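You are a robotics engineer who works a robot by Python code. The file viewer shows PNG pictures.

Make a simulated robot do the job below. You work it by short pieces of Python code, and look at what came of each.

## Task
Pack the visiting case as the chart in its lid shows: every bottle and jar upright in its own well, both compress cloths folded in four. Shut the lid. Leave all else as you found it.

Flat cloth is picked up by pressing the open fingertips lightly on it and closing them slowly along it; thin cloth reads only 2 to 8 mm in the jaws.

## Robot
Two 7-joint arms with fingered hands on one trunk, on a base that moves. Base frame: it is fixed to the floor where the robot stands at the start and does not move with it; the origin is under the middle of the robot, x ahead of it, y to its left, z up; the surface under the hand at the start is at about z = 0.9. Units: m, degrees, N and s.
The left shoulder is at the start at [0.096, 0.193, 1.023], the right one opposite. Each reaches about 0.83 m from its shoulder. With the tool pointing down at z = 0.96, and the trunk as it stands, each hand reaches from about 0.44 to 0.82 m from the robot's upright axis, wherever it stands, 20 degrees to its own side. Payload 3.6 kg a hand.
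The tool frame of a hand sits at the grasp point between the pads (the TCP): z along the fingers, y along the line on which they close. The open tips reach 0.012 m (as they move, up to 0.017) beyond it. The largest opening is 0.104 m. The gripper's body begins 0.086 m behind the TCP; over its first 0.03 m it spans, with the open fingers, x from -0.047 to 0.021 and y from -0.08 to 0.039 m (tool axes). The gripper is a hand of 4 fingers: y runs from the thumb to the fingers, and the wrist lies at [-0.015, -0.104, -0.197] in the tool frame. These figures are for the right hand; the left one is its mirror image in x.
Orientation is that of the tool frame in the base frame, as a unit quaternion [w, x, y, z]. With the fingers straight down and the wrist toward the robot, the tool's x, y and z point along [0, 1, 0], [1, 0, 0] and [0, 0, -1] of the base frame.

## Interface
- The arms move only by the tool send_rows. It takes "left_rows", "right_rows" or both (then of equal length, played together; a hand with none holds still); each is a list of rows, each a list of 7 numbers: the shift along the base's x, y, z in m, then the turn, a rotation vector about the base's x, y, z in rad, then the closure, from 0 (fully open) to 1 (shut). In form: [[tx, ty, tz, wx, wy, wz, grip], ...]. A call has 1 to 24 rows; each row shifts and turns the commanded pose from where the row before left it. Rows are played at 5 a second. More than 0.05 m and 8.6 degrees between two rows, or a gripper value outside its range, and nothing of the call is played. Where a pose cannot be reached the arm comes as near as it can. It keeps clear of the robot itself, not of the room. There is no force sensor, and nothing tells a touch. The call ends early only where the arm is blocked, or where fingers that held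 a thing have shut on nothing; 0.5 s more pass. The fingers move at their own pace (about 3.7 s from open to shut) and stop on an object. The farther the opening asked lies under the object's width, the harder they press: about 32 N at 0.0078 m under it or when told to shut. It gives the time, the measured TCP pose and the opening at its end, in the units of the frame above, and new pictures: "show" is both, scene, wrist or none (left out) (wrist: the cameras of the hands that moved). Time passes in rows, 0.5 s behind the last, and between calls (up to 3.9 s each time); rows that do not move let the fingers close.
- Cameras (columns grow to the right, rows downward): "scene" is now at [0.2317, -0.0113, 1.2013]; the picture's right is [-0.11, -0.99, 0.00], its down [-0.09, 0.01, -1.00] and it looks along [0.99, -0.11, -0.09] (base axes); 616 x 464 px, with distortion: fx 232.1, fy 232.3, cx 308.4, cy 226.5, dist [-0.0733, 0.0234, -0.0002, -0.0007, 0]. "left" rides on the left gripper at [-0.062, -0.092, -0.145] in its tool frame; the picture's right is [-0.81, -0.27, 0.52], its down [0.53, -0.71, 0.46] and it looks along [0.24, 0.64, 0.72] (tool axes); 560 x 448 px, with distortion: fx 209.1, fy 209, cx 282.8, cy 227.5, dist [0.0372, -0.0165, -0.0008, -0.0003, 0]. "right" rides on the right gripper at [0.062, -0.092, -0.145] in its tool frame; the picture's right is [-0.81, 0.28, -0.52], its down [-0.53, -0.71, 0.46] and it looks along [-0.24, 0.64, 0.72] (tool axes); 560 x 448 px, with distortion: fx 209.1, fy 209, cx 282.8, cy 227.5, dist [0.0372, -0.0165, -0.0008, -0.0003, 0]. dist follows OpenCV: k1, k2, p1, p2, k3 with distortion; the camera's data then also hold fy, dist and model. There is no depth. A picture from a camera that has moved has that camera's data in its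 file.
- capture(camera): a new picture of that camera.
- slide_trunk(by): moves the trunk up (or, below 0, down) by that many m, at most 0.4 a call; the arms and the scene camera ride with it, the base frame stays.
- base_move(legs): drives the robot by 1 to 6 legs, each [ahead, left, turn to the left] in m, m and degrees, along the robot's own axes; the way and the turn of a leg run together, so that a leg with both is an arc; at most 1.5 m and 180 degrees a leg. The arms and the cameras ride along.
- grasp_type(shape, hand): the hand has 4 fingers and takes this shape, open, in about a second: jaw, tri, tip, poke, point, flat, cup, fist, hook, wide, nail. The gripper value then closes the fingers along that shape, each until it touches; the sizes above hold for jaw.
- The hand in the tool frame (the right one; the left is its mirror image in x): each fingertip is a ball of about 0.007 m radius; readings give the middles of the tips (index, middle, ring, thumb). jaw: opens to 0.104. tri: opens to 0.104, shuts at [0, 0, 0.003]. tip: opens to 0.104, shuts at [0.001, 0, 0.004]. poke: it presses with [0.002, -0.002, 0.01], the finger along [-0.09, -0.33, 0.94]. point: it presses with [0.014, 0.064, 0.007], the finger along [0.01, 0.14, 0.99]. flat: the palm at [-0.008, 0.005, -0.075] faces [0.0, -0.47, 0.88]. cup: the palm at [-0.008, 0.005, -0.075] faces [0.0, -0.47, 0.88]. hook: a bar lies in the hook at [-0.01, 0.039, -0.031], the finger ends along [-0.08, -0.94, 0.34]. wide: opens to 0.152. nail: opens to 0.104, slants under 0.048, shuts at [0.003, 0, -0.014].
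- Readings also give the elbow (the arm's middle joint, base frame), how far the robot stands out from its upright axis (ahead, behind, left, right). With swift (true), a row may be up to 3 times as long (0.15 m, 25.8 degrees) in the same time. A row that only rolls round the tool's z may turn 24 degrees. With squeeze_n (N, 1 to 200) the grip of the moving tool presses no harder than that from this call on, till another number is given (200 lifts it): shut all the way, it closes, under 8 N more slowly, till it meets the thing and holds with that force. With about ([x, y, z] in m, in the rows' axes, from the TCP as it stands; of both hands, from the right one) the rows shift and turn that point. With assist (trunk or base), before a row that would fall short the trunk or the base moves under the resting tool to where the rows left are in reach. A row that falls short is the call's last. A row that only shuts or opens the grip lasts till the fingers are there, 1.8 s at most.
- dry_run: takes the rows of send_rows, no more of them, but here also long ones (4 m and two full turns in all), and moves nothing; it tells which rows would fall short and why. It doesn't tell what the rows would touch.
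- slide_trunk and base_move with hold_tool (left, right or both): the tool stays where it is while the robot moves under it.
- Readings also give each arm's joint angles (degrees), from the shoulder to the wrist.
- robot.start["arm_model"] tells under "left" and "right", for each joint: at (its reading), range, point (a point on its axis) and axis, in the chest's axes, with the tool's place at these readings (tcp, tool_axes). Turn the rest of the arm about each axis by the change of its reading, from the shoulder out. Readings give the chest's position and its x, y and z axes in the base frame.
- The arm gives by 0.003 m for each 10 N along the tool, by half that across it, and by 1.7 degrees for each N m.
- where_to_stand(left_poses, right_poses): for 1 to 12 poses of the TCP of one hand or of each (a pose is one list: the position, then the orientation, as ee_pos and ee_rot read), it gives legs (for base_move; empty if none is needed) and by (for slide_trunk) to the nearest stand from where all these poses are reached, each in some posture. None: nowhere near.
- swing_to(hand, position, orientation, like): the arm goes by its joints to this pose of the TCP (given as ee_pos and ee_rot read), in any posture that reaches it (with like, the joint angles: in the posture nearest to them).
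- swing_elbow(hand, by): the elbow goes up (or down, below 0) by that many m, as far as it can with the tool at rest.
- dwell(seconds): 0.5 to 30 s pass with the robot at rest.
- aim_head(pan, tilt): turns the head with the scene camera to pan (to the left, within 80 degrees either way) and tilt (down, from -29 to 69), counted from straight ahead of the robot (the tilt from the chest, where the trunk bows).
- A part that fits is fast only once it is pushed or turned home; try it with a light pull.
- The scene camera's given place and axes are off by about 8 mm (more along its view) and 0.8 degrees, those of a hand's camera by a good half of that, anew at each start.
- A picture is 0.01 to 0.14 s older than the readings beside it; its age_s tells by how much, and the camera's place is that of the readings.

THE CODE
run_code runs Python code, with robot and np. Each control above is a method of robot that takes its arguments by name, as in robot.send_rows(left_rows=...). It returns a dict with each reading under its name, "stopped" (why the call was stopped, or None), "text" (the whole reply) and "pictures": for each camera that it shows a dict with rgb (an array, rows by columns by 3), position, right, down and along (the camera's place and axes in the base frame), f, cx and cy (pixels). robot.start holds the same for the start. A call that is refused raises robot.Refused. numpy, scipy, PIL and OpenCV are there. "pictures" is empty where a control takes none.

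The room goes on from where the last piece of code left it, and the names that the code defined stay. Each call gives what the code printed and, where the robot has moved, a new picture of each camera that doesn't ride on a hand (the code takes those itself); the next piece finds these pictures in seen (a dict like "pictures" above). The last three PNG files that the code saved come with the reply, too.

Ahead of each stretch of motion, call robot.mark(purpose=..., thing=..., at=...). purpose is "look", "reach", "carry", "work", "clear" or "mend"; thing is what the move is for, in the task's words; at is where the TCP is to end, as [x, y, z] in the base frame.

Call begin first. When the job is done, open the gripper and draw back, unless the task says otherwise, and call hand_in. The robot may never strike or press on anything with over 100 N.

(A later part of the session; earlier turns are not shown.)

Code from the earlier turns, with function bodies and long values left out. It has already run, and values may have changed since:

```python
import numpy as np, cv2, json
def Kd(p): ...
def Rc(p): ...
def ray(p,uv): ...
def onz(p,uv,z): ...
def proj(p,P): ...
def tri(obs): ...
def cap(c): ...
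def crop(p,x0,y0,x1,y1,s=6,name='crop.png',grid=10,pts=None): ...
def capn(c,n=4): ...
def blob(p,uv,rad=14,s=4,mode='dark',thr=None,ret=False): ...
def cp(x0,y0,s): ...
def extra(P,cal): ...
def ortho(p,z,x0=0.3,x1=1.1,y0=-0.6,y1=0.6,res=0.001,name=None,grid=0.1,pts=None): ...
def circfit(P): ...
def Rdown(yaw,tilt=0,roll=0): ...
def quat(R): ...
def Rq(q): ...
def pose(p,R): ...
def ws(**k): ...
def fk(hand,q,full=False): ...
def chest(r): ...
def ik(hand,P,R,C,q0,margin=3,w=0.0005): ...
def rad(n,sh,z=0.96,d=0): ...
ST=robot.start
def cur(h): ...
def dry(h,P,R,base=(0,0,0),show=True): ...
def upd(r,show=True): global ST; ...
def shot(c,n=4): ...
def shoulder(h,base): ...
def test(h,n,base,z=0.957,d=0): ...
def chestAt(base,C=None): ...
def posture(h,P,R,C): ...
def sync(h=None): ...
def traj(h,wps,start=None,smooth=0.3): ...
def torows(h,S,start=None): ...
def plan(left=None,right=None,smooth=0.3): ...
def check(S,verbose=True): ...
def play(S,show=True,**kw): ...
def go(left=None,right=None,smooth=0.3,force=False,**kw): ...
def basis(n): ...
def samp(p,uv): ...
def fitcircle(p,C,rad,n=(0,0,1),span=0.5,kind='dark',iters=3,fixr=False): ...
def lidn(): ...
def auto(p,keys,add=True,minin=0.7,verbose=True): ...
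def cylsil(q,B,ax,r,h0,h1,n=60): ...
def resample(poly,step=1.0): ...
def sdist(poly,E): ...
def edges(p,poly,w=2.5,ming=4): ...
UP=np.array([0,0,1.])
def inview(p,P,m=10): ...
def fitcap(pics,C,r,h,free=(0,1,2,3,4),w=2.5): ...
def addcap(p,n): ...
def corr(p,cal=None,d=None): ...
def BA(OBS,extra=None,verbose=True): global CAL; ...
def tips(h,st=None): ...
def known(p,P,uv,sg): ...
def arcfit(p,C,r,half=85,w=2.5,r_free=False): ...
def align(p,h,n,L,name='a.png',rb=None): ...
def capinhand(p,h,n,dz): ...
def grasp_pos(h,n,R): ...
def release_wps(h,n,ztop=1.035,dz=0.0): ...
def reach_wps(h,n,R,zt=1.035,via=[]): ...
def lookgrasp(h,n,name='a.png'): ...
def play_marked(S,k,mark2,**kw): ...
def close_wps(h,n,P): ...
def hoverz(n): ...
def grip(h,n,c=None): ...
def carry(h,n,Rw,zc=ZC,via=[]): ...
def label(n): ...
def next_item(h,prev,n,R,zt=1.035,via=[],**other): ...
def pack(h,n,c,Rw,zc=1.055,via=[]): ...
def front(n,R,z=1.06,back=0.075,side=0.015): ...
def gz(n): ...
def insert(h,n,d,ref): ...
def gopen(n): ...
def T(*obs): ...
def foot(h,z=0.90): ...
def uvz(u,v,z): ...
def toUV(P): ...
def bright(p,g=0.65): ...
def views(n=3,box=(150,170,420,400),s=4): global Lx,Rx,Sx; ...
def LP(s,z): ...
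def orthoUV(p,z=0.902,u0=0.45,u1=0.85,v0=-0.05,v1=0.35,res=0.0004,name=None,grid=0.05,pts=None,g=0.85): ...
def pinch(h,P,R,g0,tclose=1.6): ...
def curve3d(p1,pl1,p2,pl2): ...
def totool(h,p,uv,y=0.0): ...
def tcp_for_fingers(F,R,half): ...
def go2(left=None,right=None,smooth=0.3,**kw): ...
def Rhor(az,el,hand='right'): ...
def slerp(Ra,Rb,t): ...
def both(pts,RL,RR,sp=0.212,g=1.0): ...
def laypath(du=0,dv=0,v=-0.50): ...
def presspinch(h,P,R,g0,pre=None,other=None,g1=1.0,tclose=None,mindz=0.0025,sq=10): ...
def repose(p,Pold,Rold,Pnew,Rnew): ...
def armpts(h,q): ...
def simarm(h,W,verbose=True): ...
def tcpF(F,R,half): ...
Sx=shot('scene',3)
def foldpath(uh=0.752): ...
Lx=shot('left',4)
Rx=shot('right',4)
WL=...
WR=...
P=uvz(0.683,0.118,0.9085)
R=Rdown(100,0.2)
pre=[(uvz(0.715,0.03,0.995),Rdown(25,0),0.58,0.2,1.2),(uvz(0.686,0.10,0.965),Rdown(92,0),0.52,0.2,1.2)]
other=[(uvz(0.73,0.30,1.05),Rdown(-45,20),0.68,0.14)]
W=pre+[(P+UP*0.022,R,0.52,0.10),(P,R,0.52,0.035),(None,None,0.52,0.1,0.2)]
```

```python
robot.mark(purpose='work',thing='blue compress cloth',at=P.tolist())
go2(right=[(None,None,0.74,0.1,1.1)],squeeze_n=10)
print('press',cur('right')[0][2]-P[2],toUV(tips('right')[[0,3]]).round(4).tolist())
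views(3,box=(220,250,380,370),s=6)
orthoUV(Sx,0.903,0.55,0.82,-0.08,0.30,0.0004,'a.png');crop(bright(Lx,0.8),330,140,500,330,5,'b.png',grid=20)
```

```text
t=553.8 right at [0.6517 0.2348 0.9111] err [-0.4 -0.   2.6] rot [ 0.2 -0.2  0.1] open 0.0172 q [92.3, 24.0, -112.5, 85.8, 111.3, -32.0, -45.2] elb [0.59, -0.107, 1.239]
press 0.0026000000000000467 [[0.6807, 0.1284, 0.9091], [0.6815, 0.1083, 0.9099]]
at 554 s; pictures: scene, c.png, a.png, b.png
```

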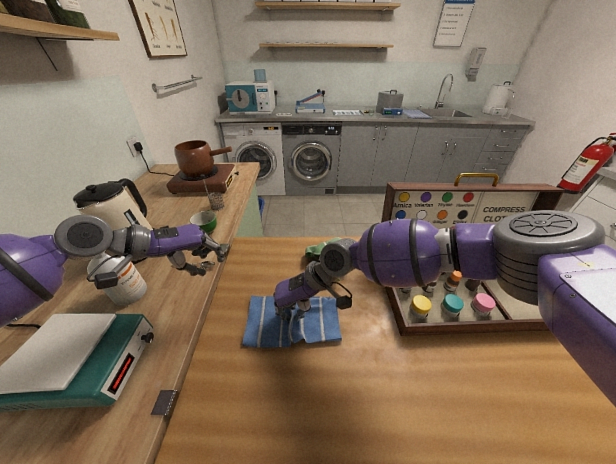

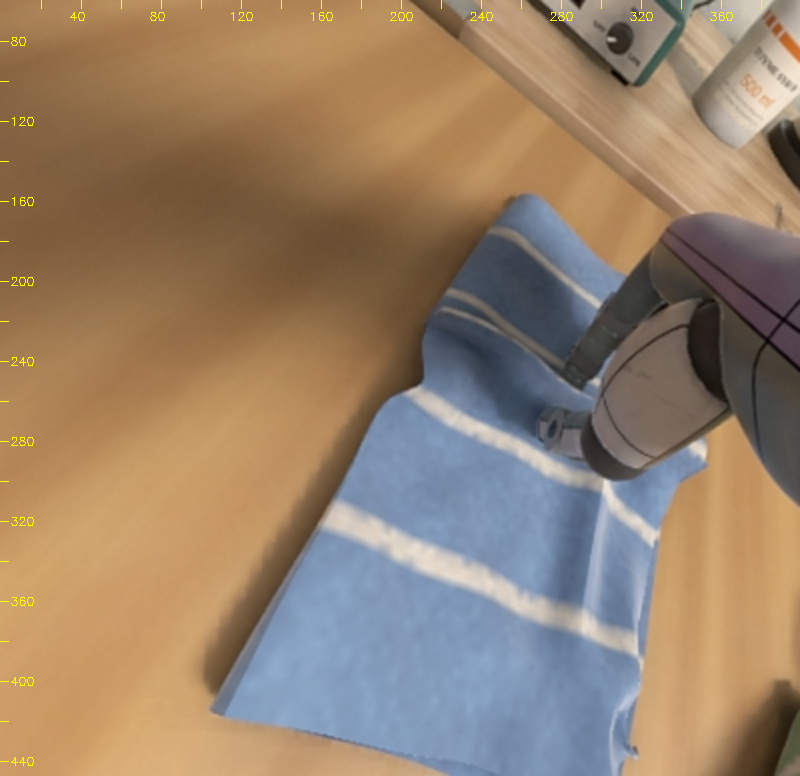

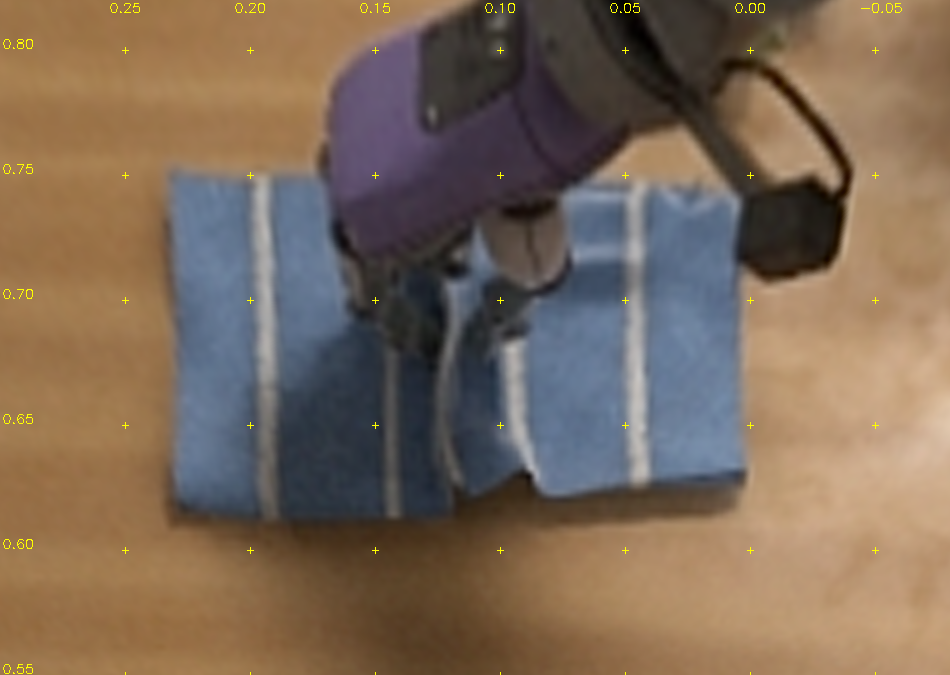

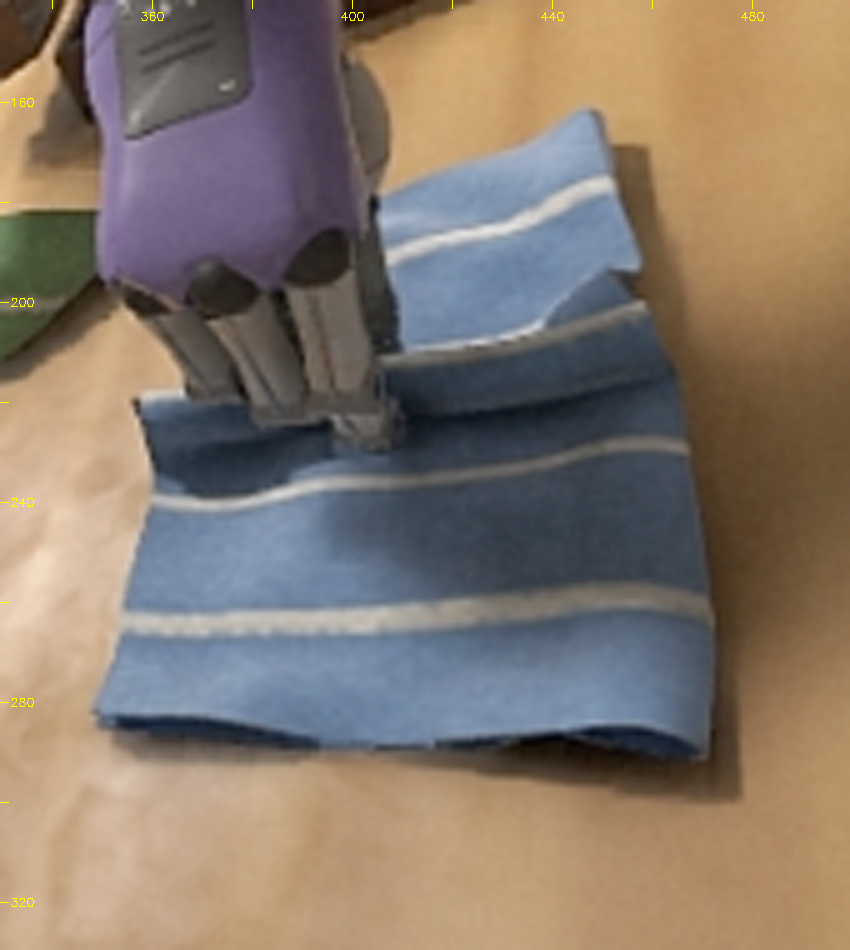

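```python
go2(right=[(None,None,1.0,0.1,0.8),(None,None,1.0,0.1,0.2)],squeeze_n=10)
print(np.array(ST['right_fingertips'])[[0,3]])
robot.mark(purpose='carry',thing='blue compress cloth',at=uvz(0.683,0.118,1.06).tolist())
go2(right=[(uvz(0.683,0.118,0.95),R,1.0,0.05),(uvz(0.683,0.118,1.06),R,1.0,0.09)])
print(np.array(ST['right_fingertips'])[[0,3]])
views(3,box=(220,230,380,370),s=6)
crop(bright(Lx,0.8),260,60,480,330,4,'b.png',grid=20);crop(bright(Rx,0.8),140,160,400,400,4,'c.png',grid=20)
```

```text
t=556.4 right at [0.6517 0.2343 0.9112] err [-0.4 -0.5  2.7] rot [ 0.1 -0.2  0.1] open 0.0123 q [92.4, 24.0, -112.5, 85.9, 111.3, -32.1, -45.1] elb [0.59, -0.107, 1.24]
[[ 0.0007  0.0088  0.0023]
 [ 0.0013 -0.0069  0.0009]]
t=559.1 right at [0.6512 0.2339 1.0602] err [-0.9 -0.9  0.2] rot [0.  0.1 0.1] open 0.0122 q [108.9, 28.7, -107.9, 96.5, 117.0, -42.6, -35.9] elb [0.5891, -0.131, 1.328]
[[ 0.0007  0.0088  0.0023]
 [-0.0003 -0.0068  0.0016]]
at 560 s; pictures: scene, a.png, b.png, c.png
```

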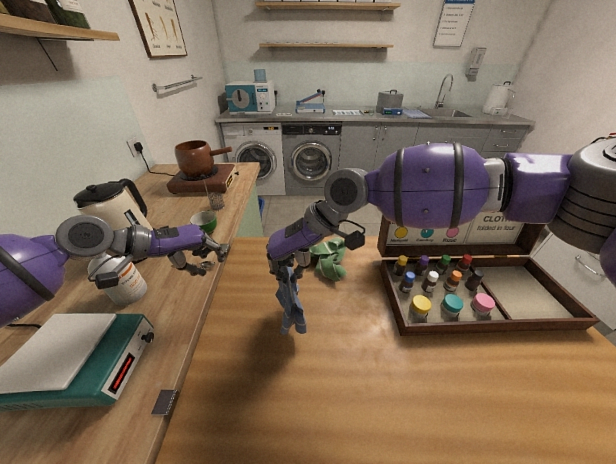

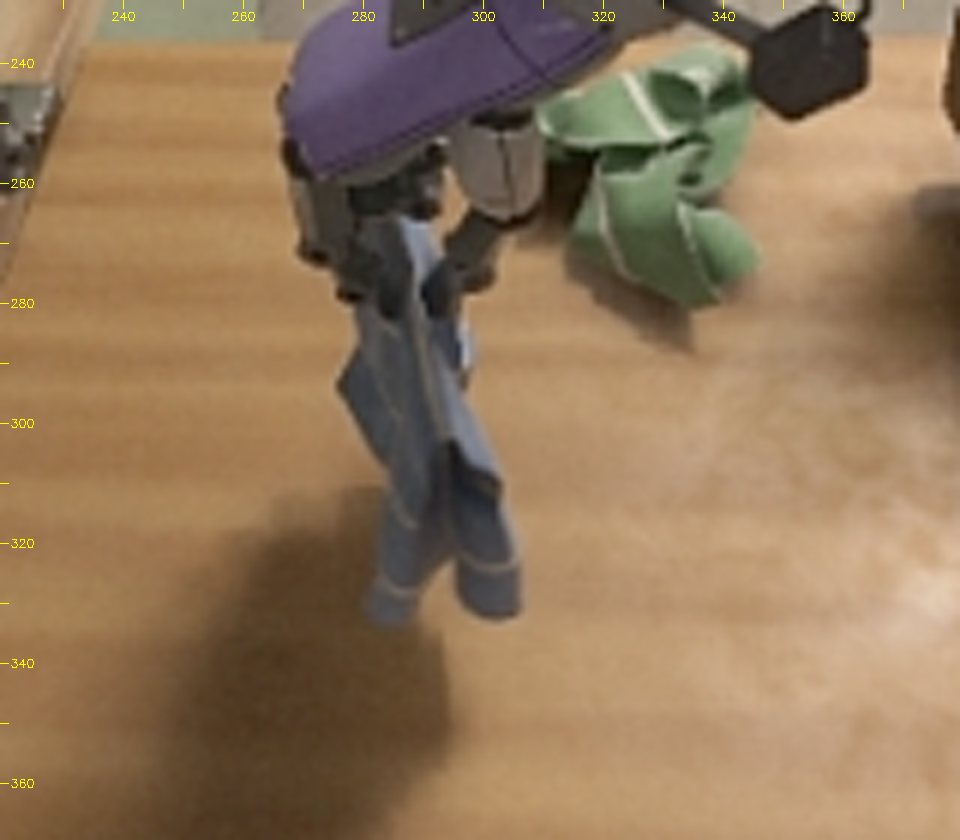

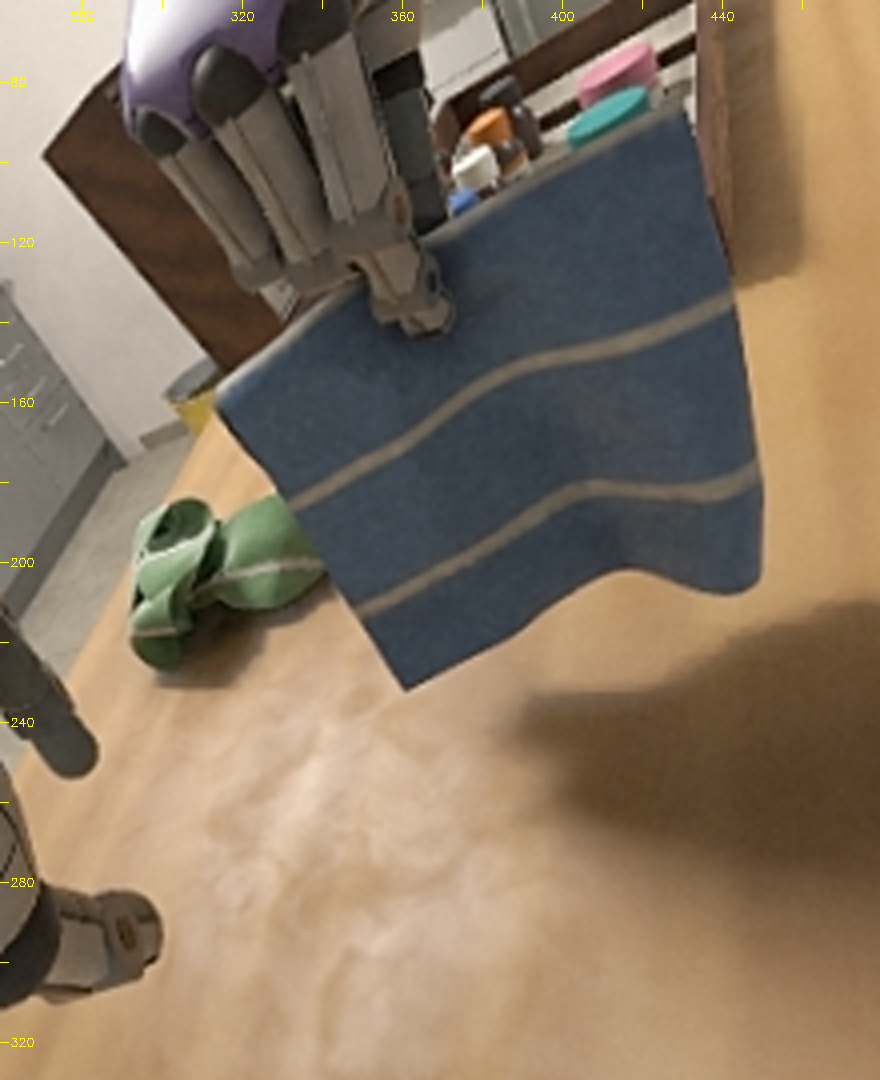

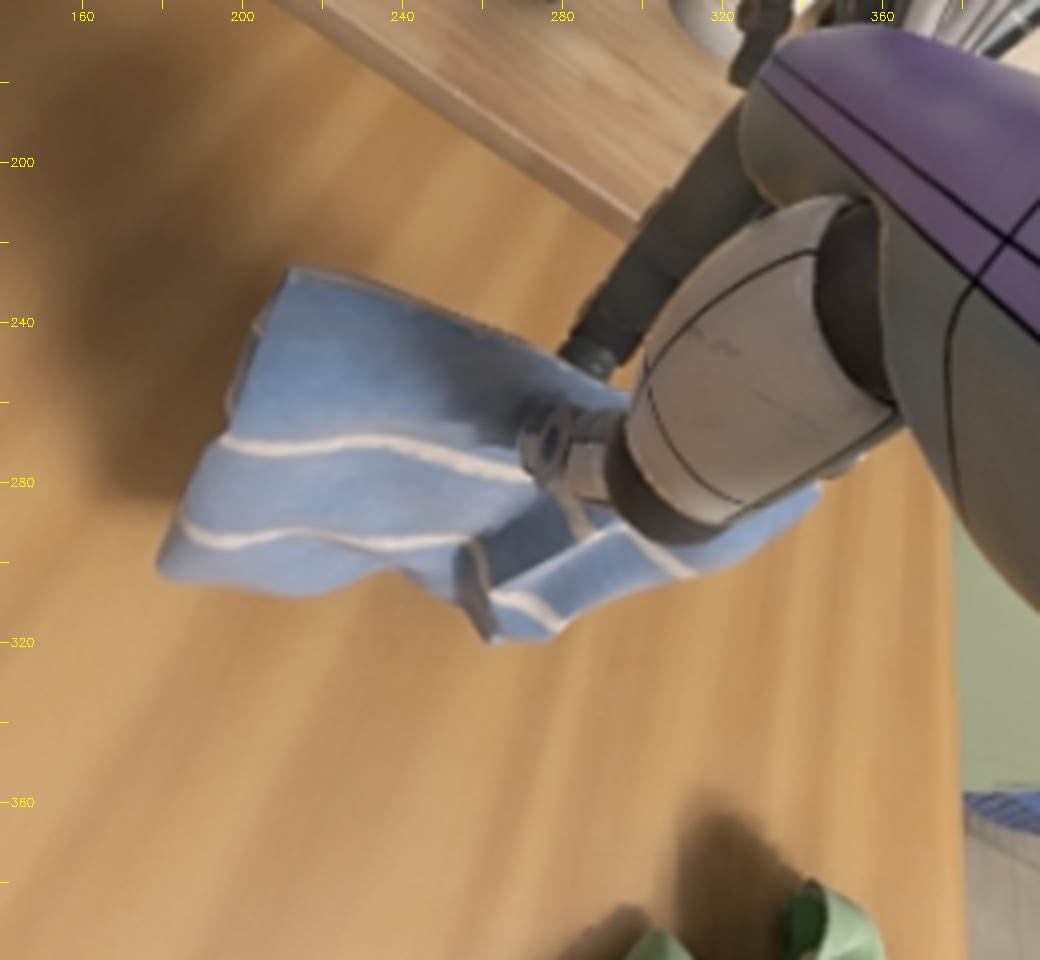

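```python
print(toUV(T((Sx,(285,333)),(Lx,(448,205)))).round(3), toUV(T((Sx,(301,332)),(Rx,(179,302)))).round(3))
W=[(uvz(0.69,0.0,1.13),Rdown(80,2),1.0,0.14),(uvz(0.705,-0.25,1.15),Rdown(42,5),1.0,0.16),(uvz(0.745,-0.46,1.135),Rdown(13,10),1.0,0.14),(uvz(0.785,-0.503,1.085),Rdown(10,14),1.0,0.08),(uvz(0.795,-0.503,1.05),Rdown(10,15),1.0,0.05)]
lay=[(uvz(0.78,-0.503,1.018),Rdown(10,18),1.0,0.04),(uvz(0.745,-0.503,0.99),Rdown(10,24),1.0,0.05),(uvz(0.715,-0.503,0.945),Rdown(10,30),1.0,0.05)]
print(check(plan(right=W+lay)))
robot.mark(purpose='carry',thing='blue compress cloth',at=W[-1][0].tolist())
go2(right=W)
views(3,box=(440,200,616,360),s=6)
crop(bright(Rx,0.8),120,120,400,400,3,'c.png',grid=20)
```

```text
[0.5964 0.237  0.9353] [[0.0, -0.1], [0.3, 0.1]]
[0.6072 0.1988 0.9262] [[1.9, 1.0], [3.9, -2.9]]
[0.629 0.13  0.935] [0.633 0.09  0.926]
True
t=567.6 right at [ 0.8696 -0.3581  1.0498] err [-0.7 -0.8 -0.2] rot [-0.  -0.   0.2] open 0.0121 q [101.3, 72.5, -110.5, 53.7, 138.3, -28.4, -45.7] elb [0.454, -0.32, 1.288]
at 568 s; pictures: scene, a.png, b.png, c.png
```

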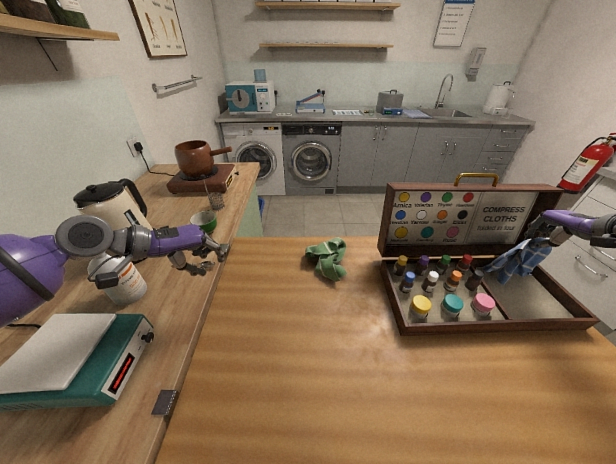

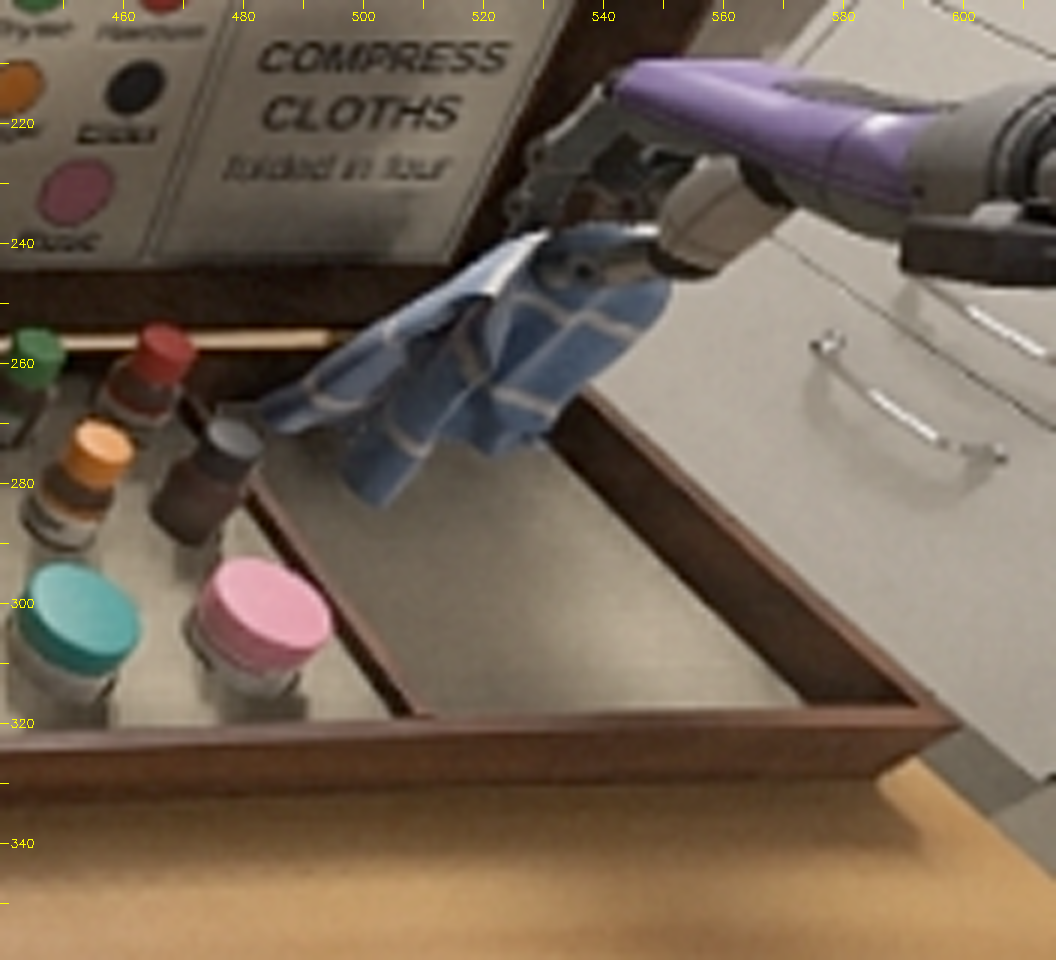

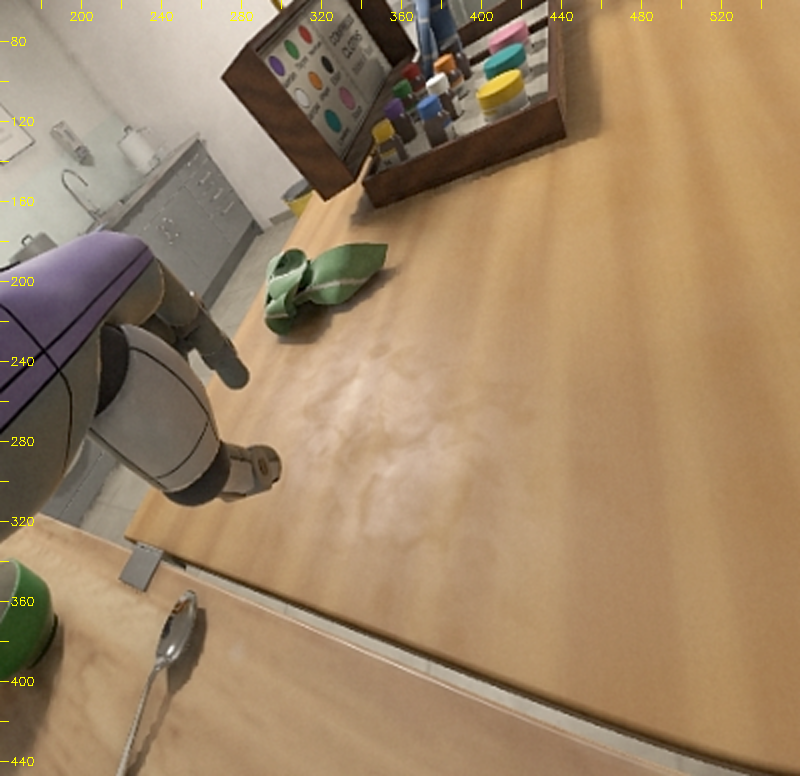

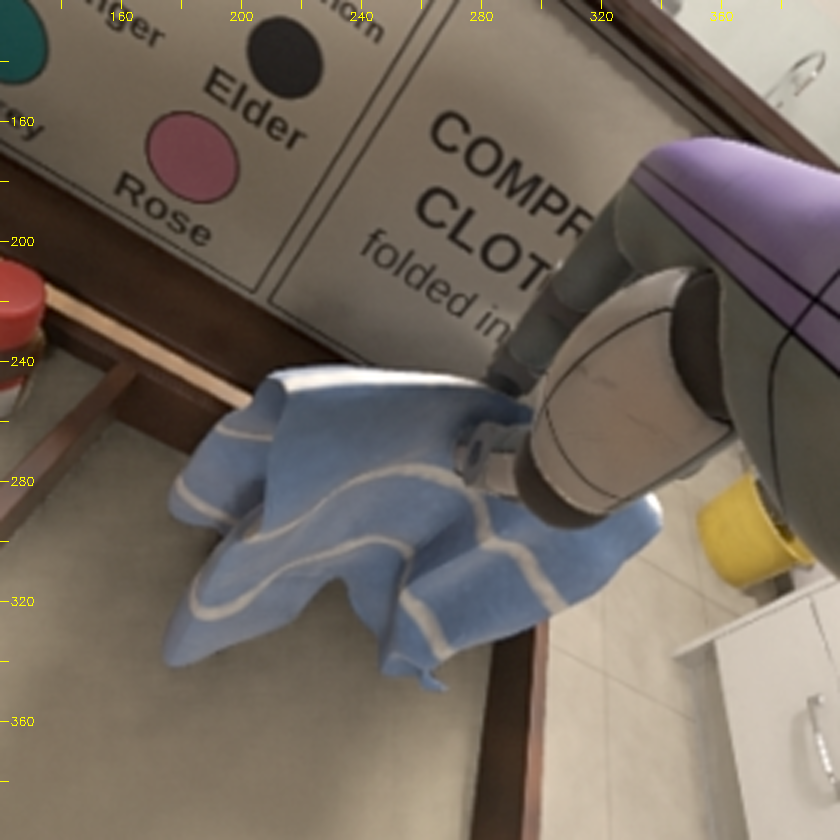

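```python
for nm,a,b in [('F left bottom',(483,268.5),(177,289)),('N left bottom',(502,284),(176,339)),('N right bottom',(522,275),(249,344)),('tip',(530,273),(267,349)),('crease left',(521,249),(211,246)),('crease right',(550,243),(339,289)),('mid bottom',(513,272),(233,312))]:
    print(nm,toUV(T((Sx,a),(Rx,b))).round(3))
crop(bright(Lx,0.7),330,0,430,110,9,'b.png',grid=10)
```

```text
[ 0.8714 -0.2953  0.9275] [[0.7, 1.5], [1.6, -4.0]]
F left bottom [ 0.807 -0.442  0.927]
[ 0.8283 -0.3304  0.9226] [[0.0, 0.0], [0.1, -0.1]]
N left bottom [ 0.758 -0.469  0.923]
[ 0.8634 -0.3997  0.9303] [[0.3, 0.4], [0.1, -1.3]]
N right bottom [ 0.781 -0.544  0.93 ]
[ 0.8668 -0.4193  0.9382] [[0.5, 0.4], [0.0, -1.6]]
tip [ 0.781 -0.563  0.938]
[ 0.8264 -0.3067  1.0576] [[-0.1, -0.4], [-0.7, 1.2]]
crease left [ 0.761 -0.446  1.058]
[ 0.8917 -0.425   1.0421] [[0.5, -2.1], [-3.7, 4.2]]
crease right [ 0.804 -0.573  1.042]
[ 0.866  -0.3641  0.9448] [[-1.1, -2.0], [-1.6, 5.8]]
mid bottom [ 0.79  -0.509  0.945]
at 568 s; pictures: b.png
```

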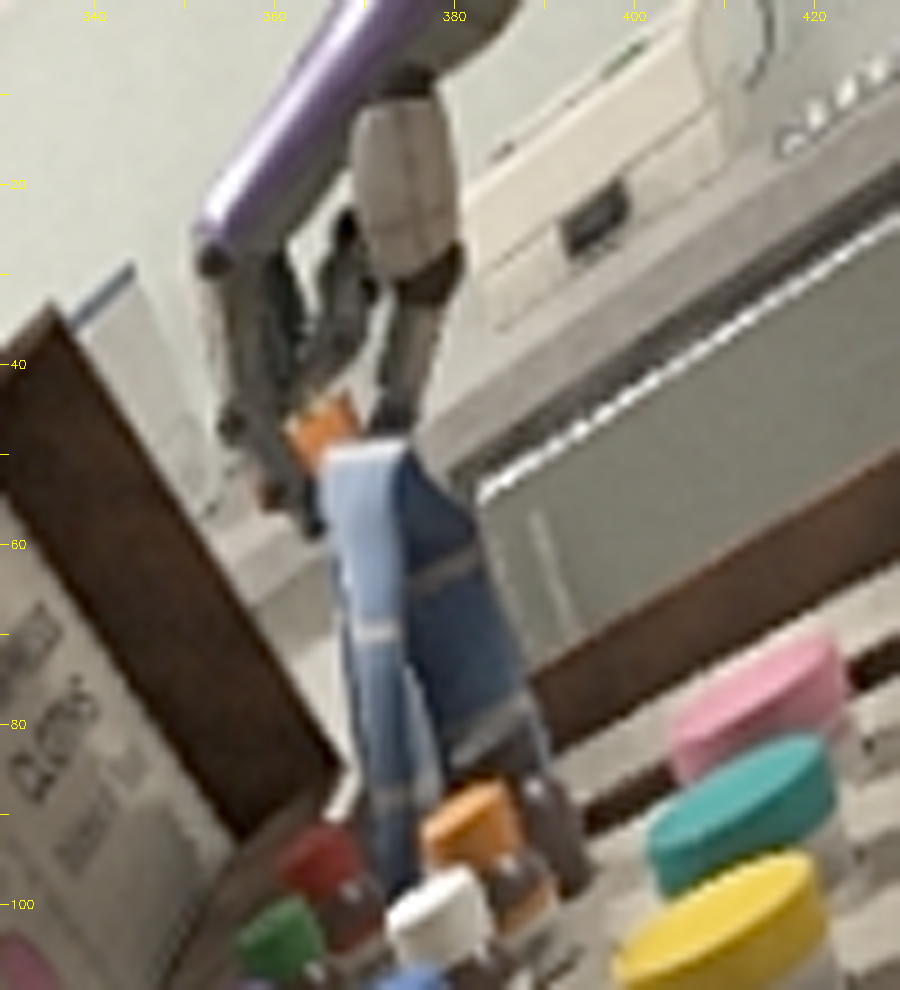

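```python
v0=-0.503
W=[(uvz(0.74,v0,1.082),Rdown(4,8),1.0,0.10),(uvz(0.62,v0,1.085),Rdown(-3,0),1.0,0.12),(uvz(0.595,v0,1.05),Rdown(-3,-4),1.0,0.07),
   (uvz(0.645,v0,1.03),Rdown(-3,-8),1.0,0.06),(uvz(0.70,v0,1.0),Rdown(-3,-8),1.0,0.06),(uvz(0.745,v0,0.972),Rdown(-3,-2),1.0,0.05)]
fin=[(uvz(0.787,v0,0.944),Rdown(-3,4),1.0,0.04)]
print(check(plan(right=W+fin)))
robot.mark(purpose='carry',thing='blue compress cloth',at=fin[-1][0].tolist())
go2(right=W)
views(3,box=(440,220,616,380),s=6)
crop(bright(Rx,0.8),60,140,400,448,3,'c.png',grid=20)
```

```text
True
t=574.7 right at [ 0.8207 -0.3668  0.9727] err [-0.3 -0.8  0.7] rot [ 0.3 -0.1  0.1] open 0.0121 q [101.2, 70.4, -119.2, 56.6, 112.7, -31.2, -8.5] elb [0.462, -0.315, 1.283]
at 575 s; pictures: scene, a.png, b.png, c.png
```

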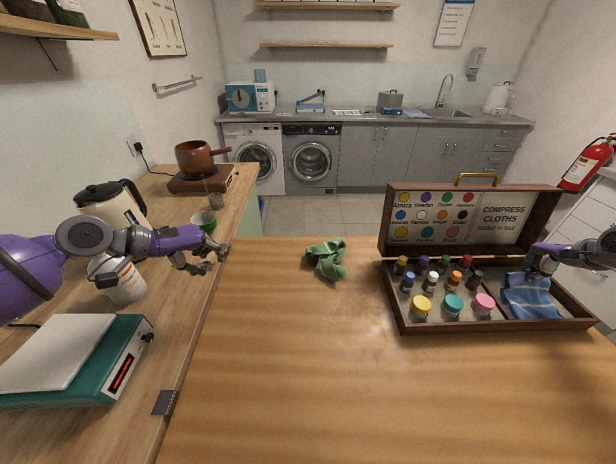

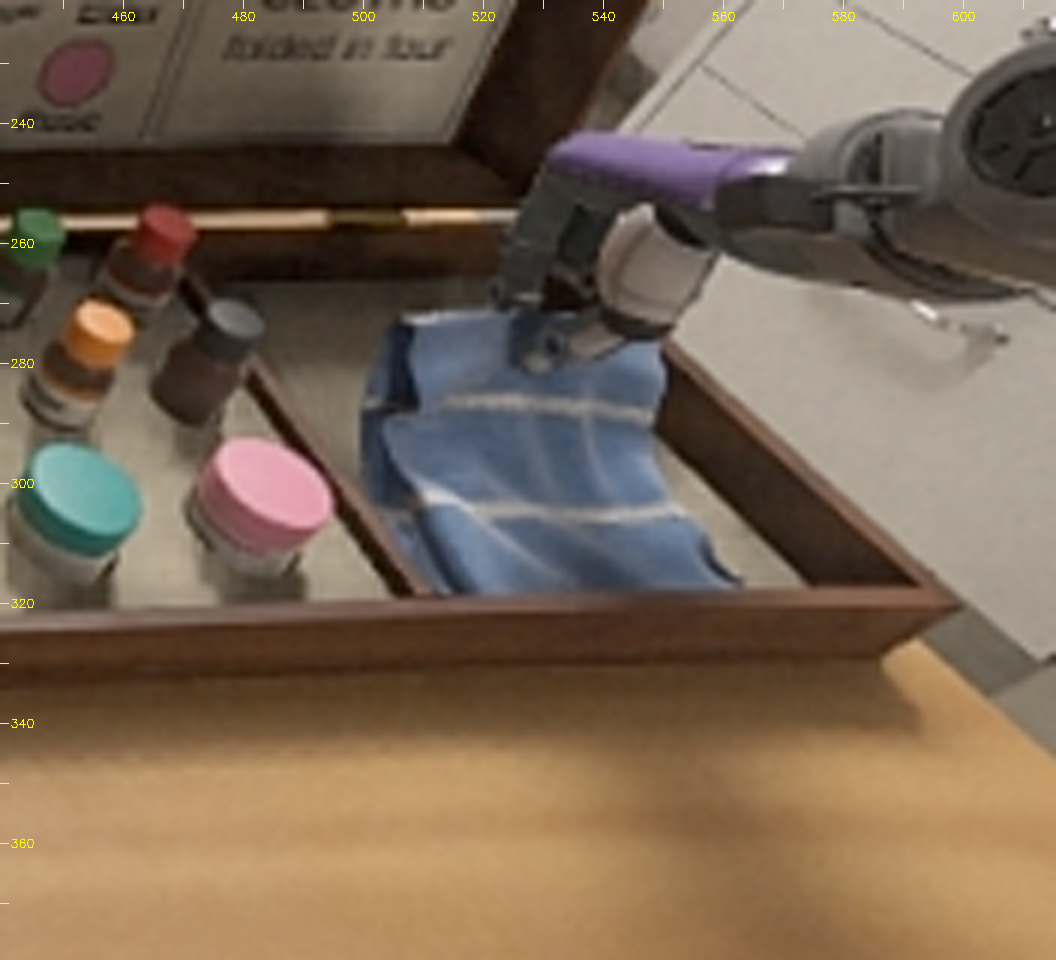

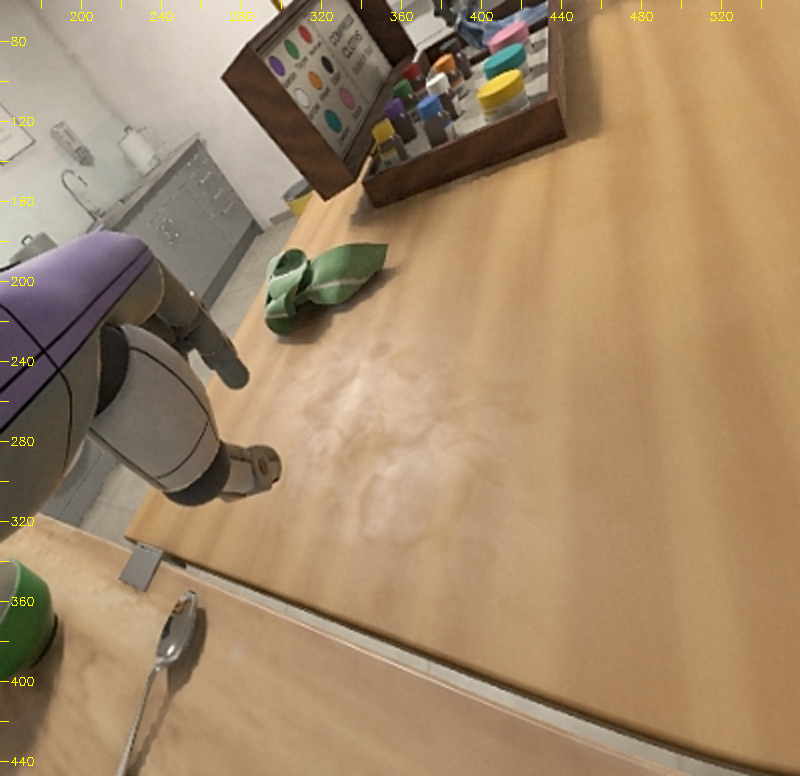

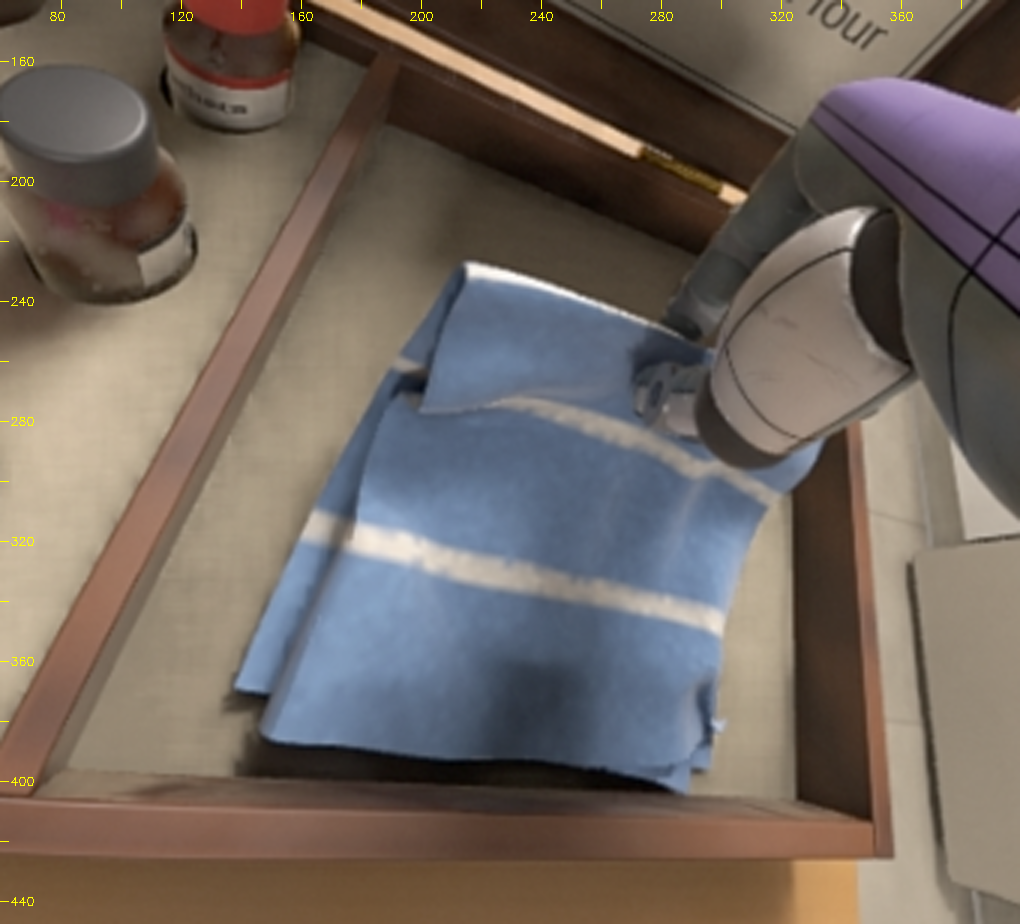

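```python
for tl in (-4,-2,0,2,4):
    fin=[(uvz(0.776,v0,0.938),Rdown(-3,tl),1.0,0.04)]
    rel=[(uvz(0.781,v0,0.938),Rdown(-3,tl+1),0.78,0.1,1.0),(uvz(0.803,v0,0.946),Rdown(-3,tl+9),0.76,0.04),(uvz(0.80,v0,0.985),Rdown(-3,tl+12),0.76,0.08),(uvz(0.76,-0.49,1.04),Rdown(0,tl+10),0.76,0.1)]
    if check(plan(right=fin+rel),False): break
print(tl)
go2(right=fin)
robot.mark(purpose='clear',thing='blue compress cloth',at=rel[-1][0].tolist())
go2(right=rel)
views(3,box=(440,220,616,380),s=6)
crop(bright(Rx,0.8),100,180,400,448,3,'c.png',grid=20);orthoUV(Rx,0.915,0.6,0.88,-0.65,-0.37,0.0004,'b.png')
```

```text
-4
t=576.6 right at [ 0.8509 -0.3614  0.9387] err [-0.7 -0.8  0.7] rot [ 0.1 -0.2  0.2] open 0.0121 q [88.4, 58.0, -110.4, 35.3, 125.6, -35.0, -22.0] elb [0.508, -0.271, 1.246]
t=580.3 right at [ 0.833  -0.3518  1.0402] err [-0.5 -1.2  0.2] rot [ 0.1 -0.2 -0.2] open 0.0216 q [114.0, 77.5, -121.0, 68.9, 100.6, -30.4, -1.3] elb [0.431, -0.335, 1.301]
at 580 s; pictures: scene, a.png, c.png, b.png
```

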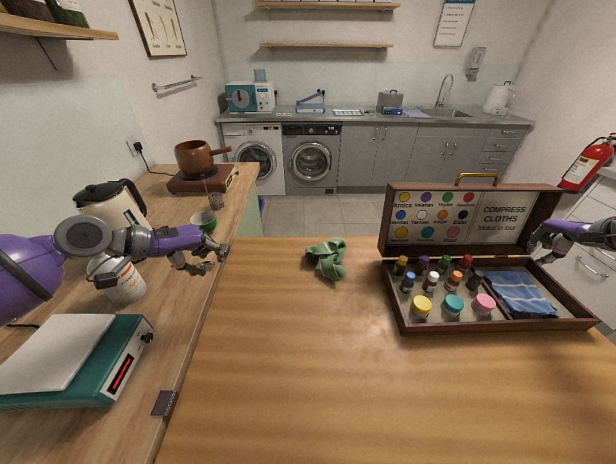

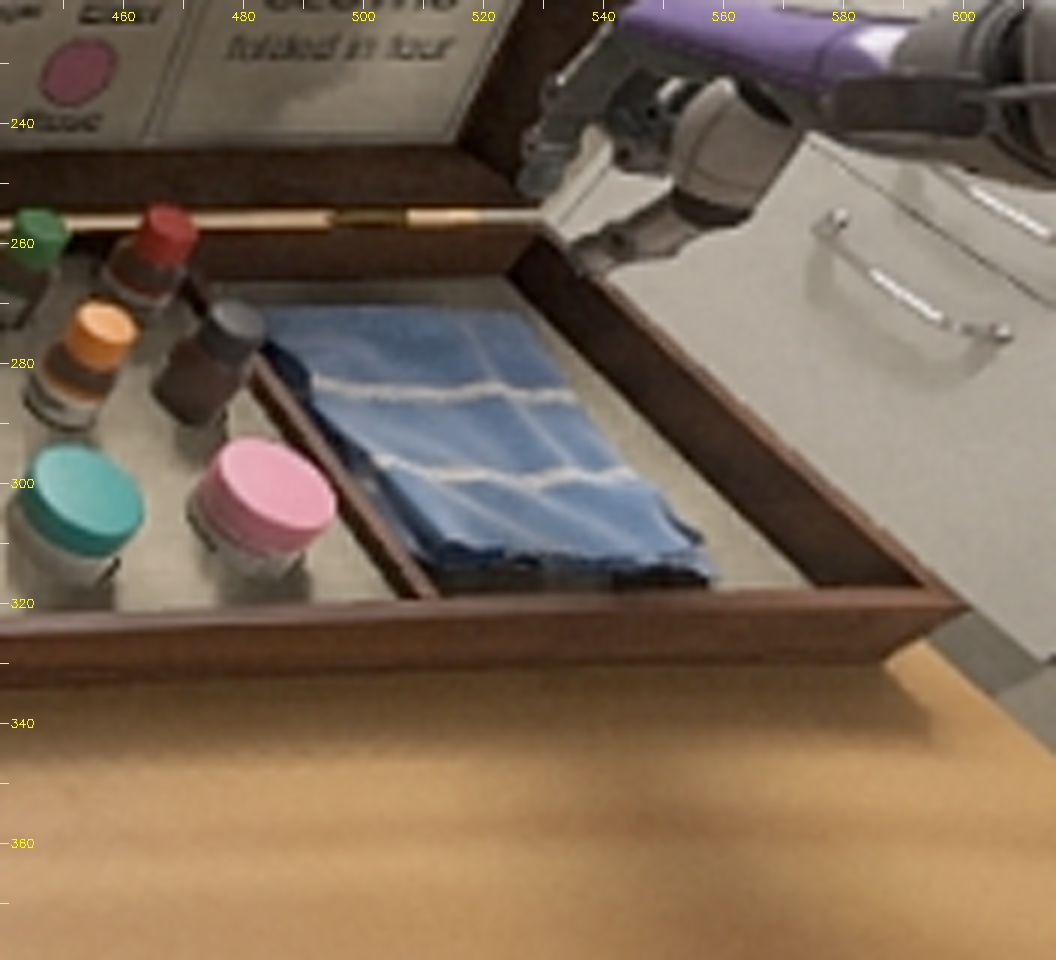

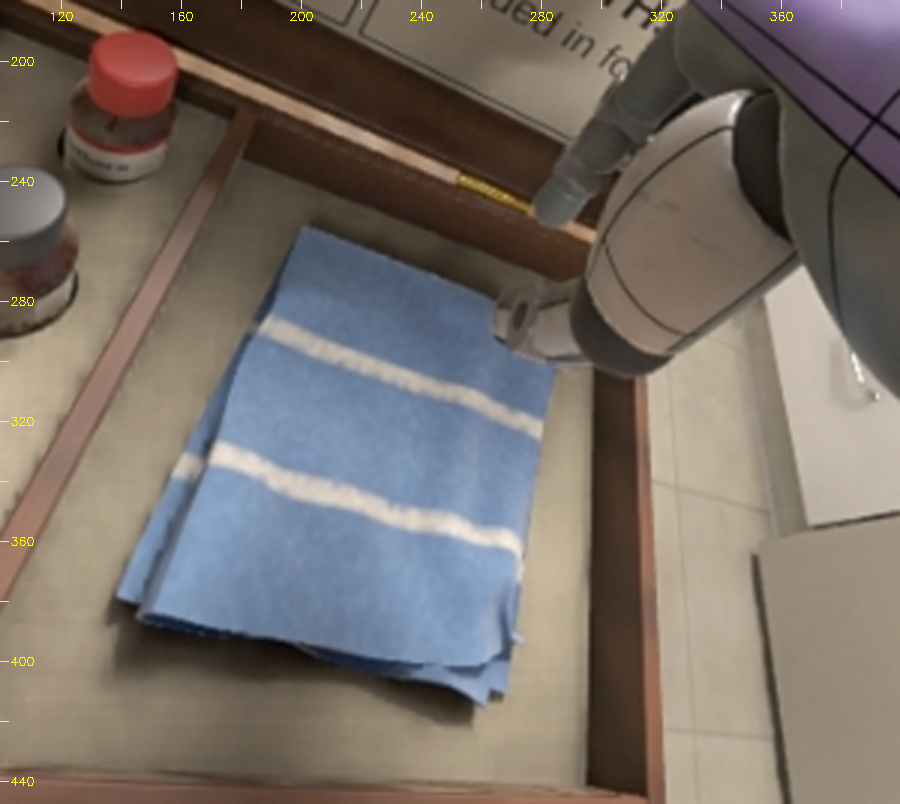

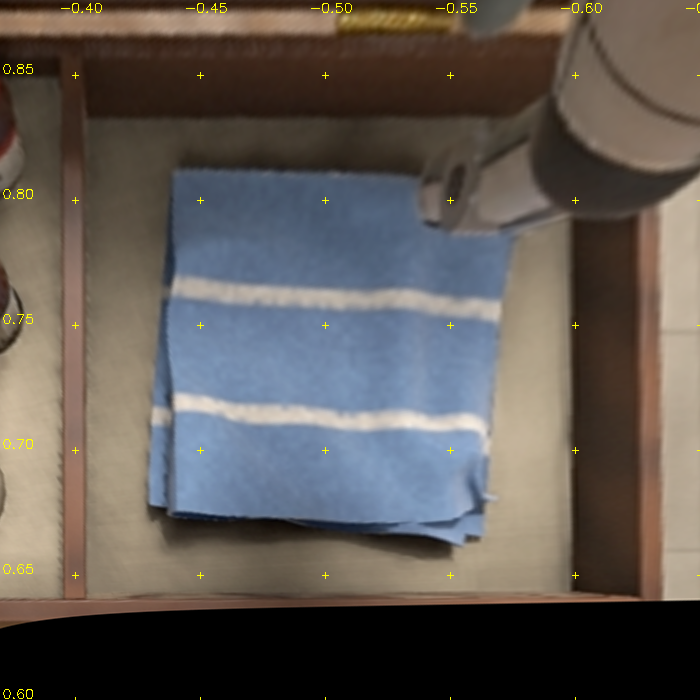

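```python
robot.mark(purpose='reach',thing='green compress cloth',at=uvz(0.76,-0.09,1.03).tolist())
W=[(uvz(0.735,-0.40,1.07),Rdown(15,10),0.70,0.18),(uvz(0.745,-0.22,1.065),Rdown(40,15),0.66,0.2),(uvz(0.775,-0.08,1.03),Rdown(55,20),0.66,0.14)]
go2(right=W)
Sx=shot('scene',8);Lx=shot('left',8);Rx=shot('right',8)
G=uvz(0.86,0.02,0.92)
for p,n,h,s in((Sx,'a.png',32,15),(Lx,'b.png',45,11),(Rx,'c.png',110,4)):
    c=proj(corr(p),G[None])[0].astype(int); print(c)
    crop(bright(p,0.75),max(c[0]-h,0),max(c[1]-h,0),c[0]+h,c[1]+h,s,n,grid=10)
G0=(Sx,Lx,Rx)
```

```text
t=583.4 right at [0.7765 0.0558 1.0305] err [-0.6  0.   0.5] rot [ 0.  -0.   0.1] open 0.0338 q [103.1, 60.2, -114.2, 101.4, 101.8, -11.0, -17.1] elb [0.506, -0.279, 1.291]
[326 261]
[322 198]
[244 246]
at 583 s; pictures: scene, a.png, b.png, c.png
```

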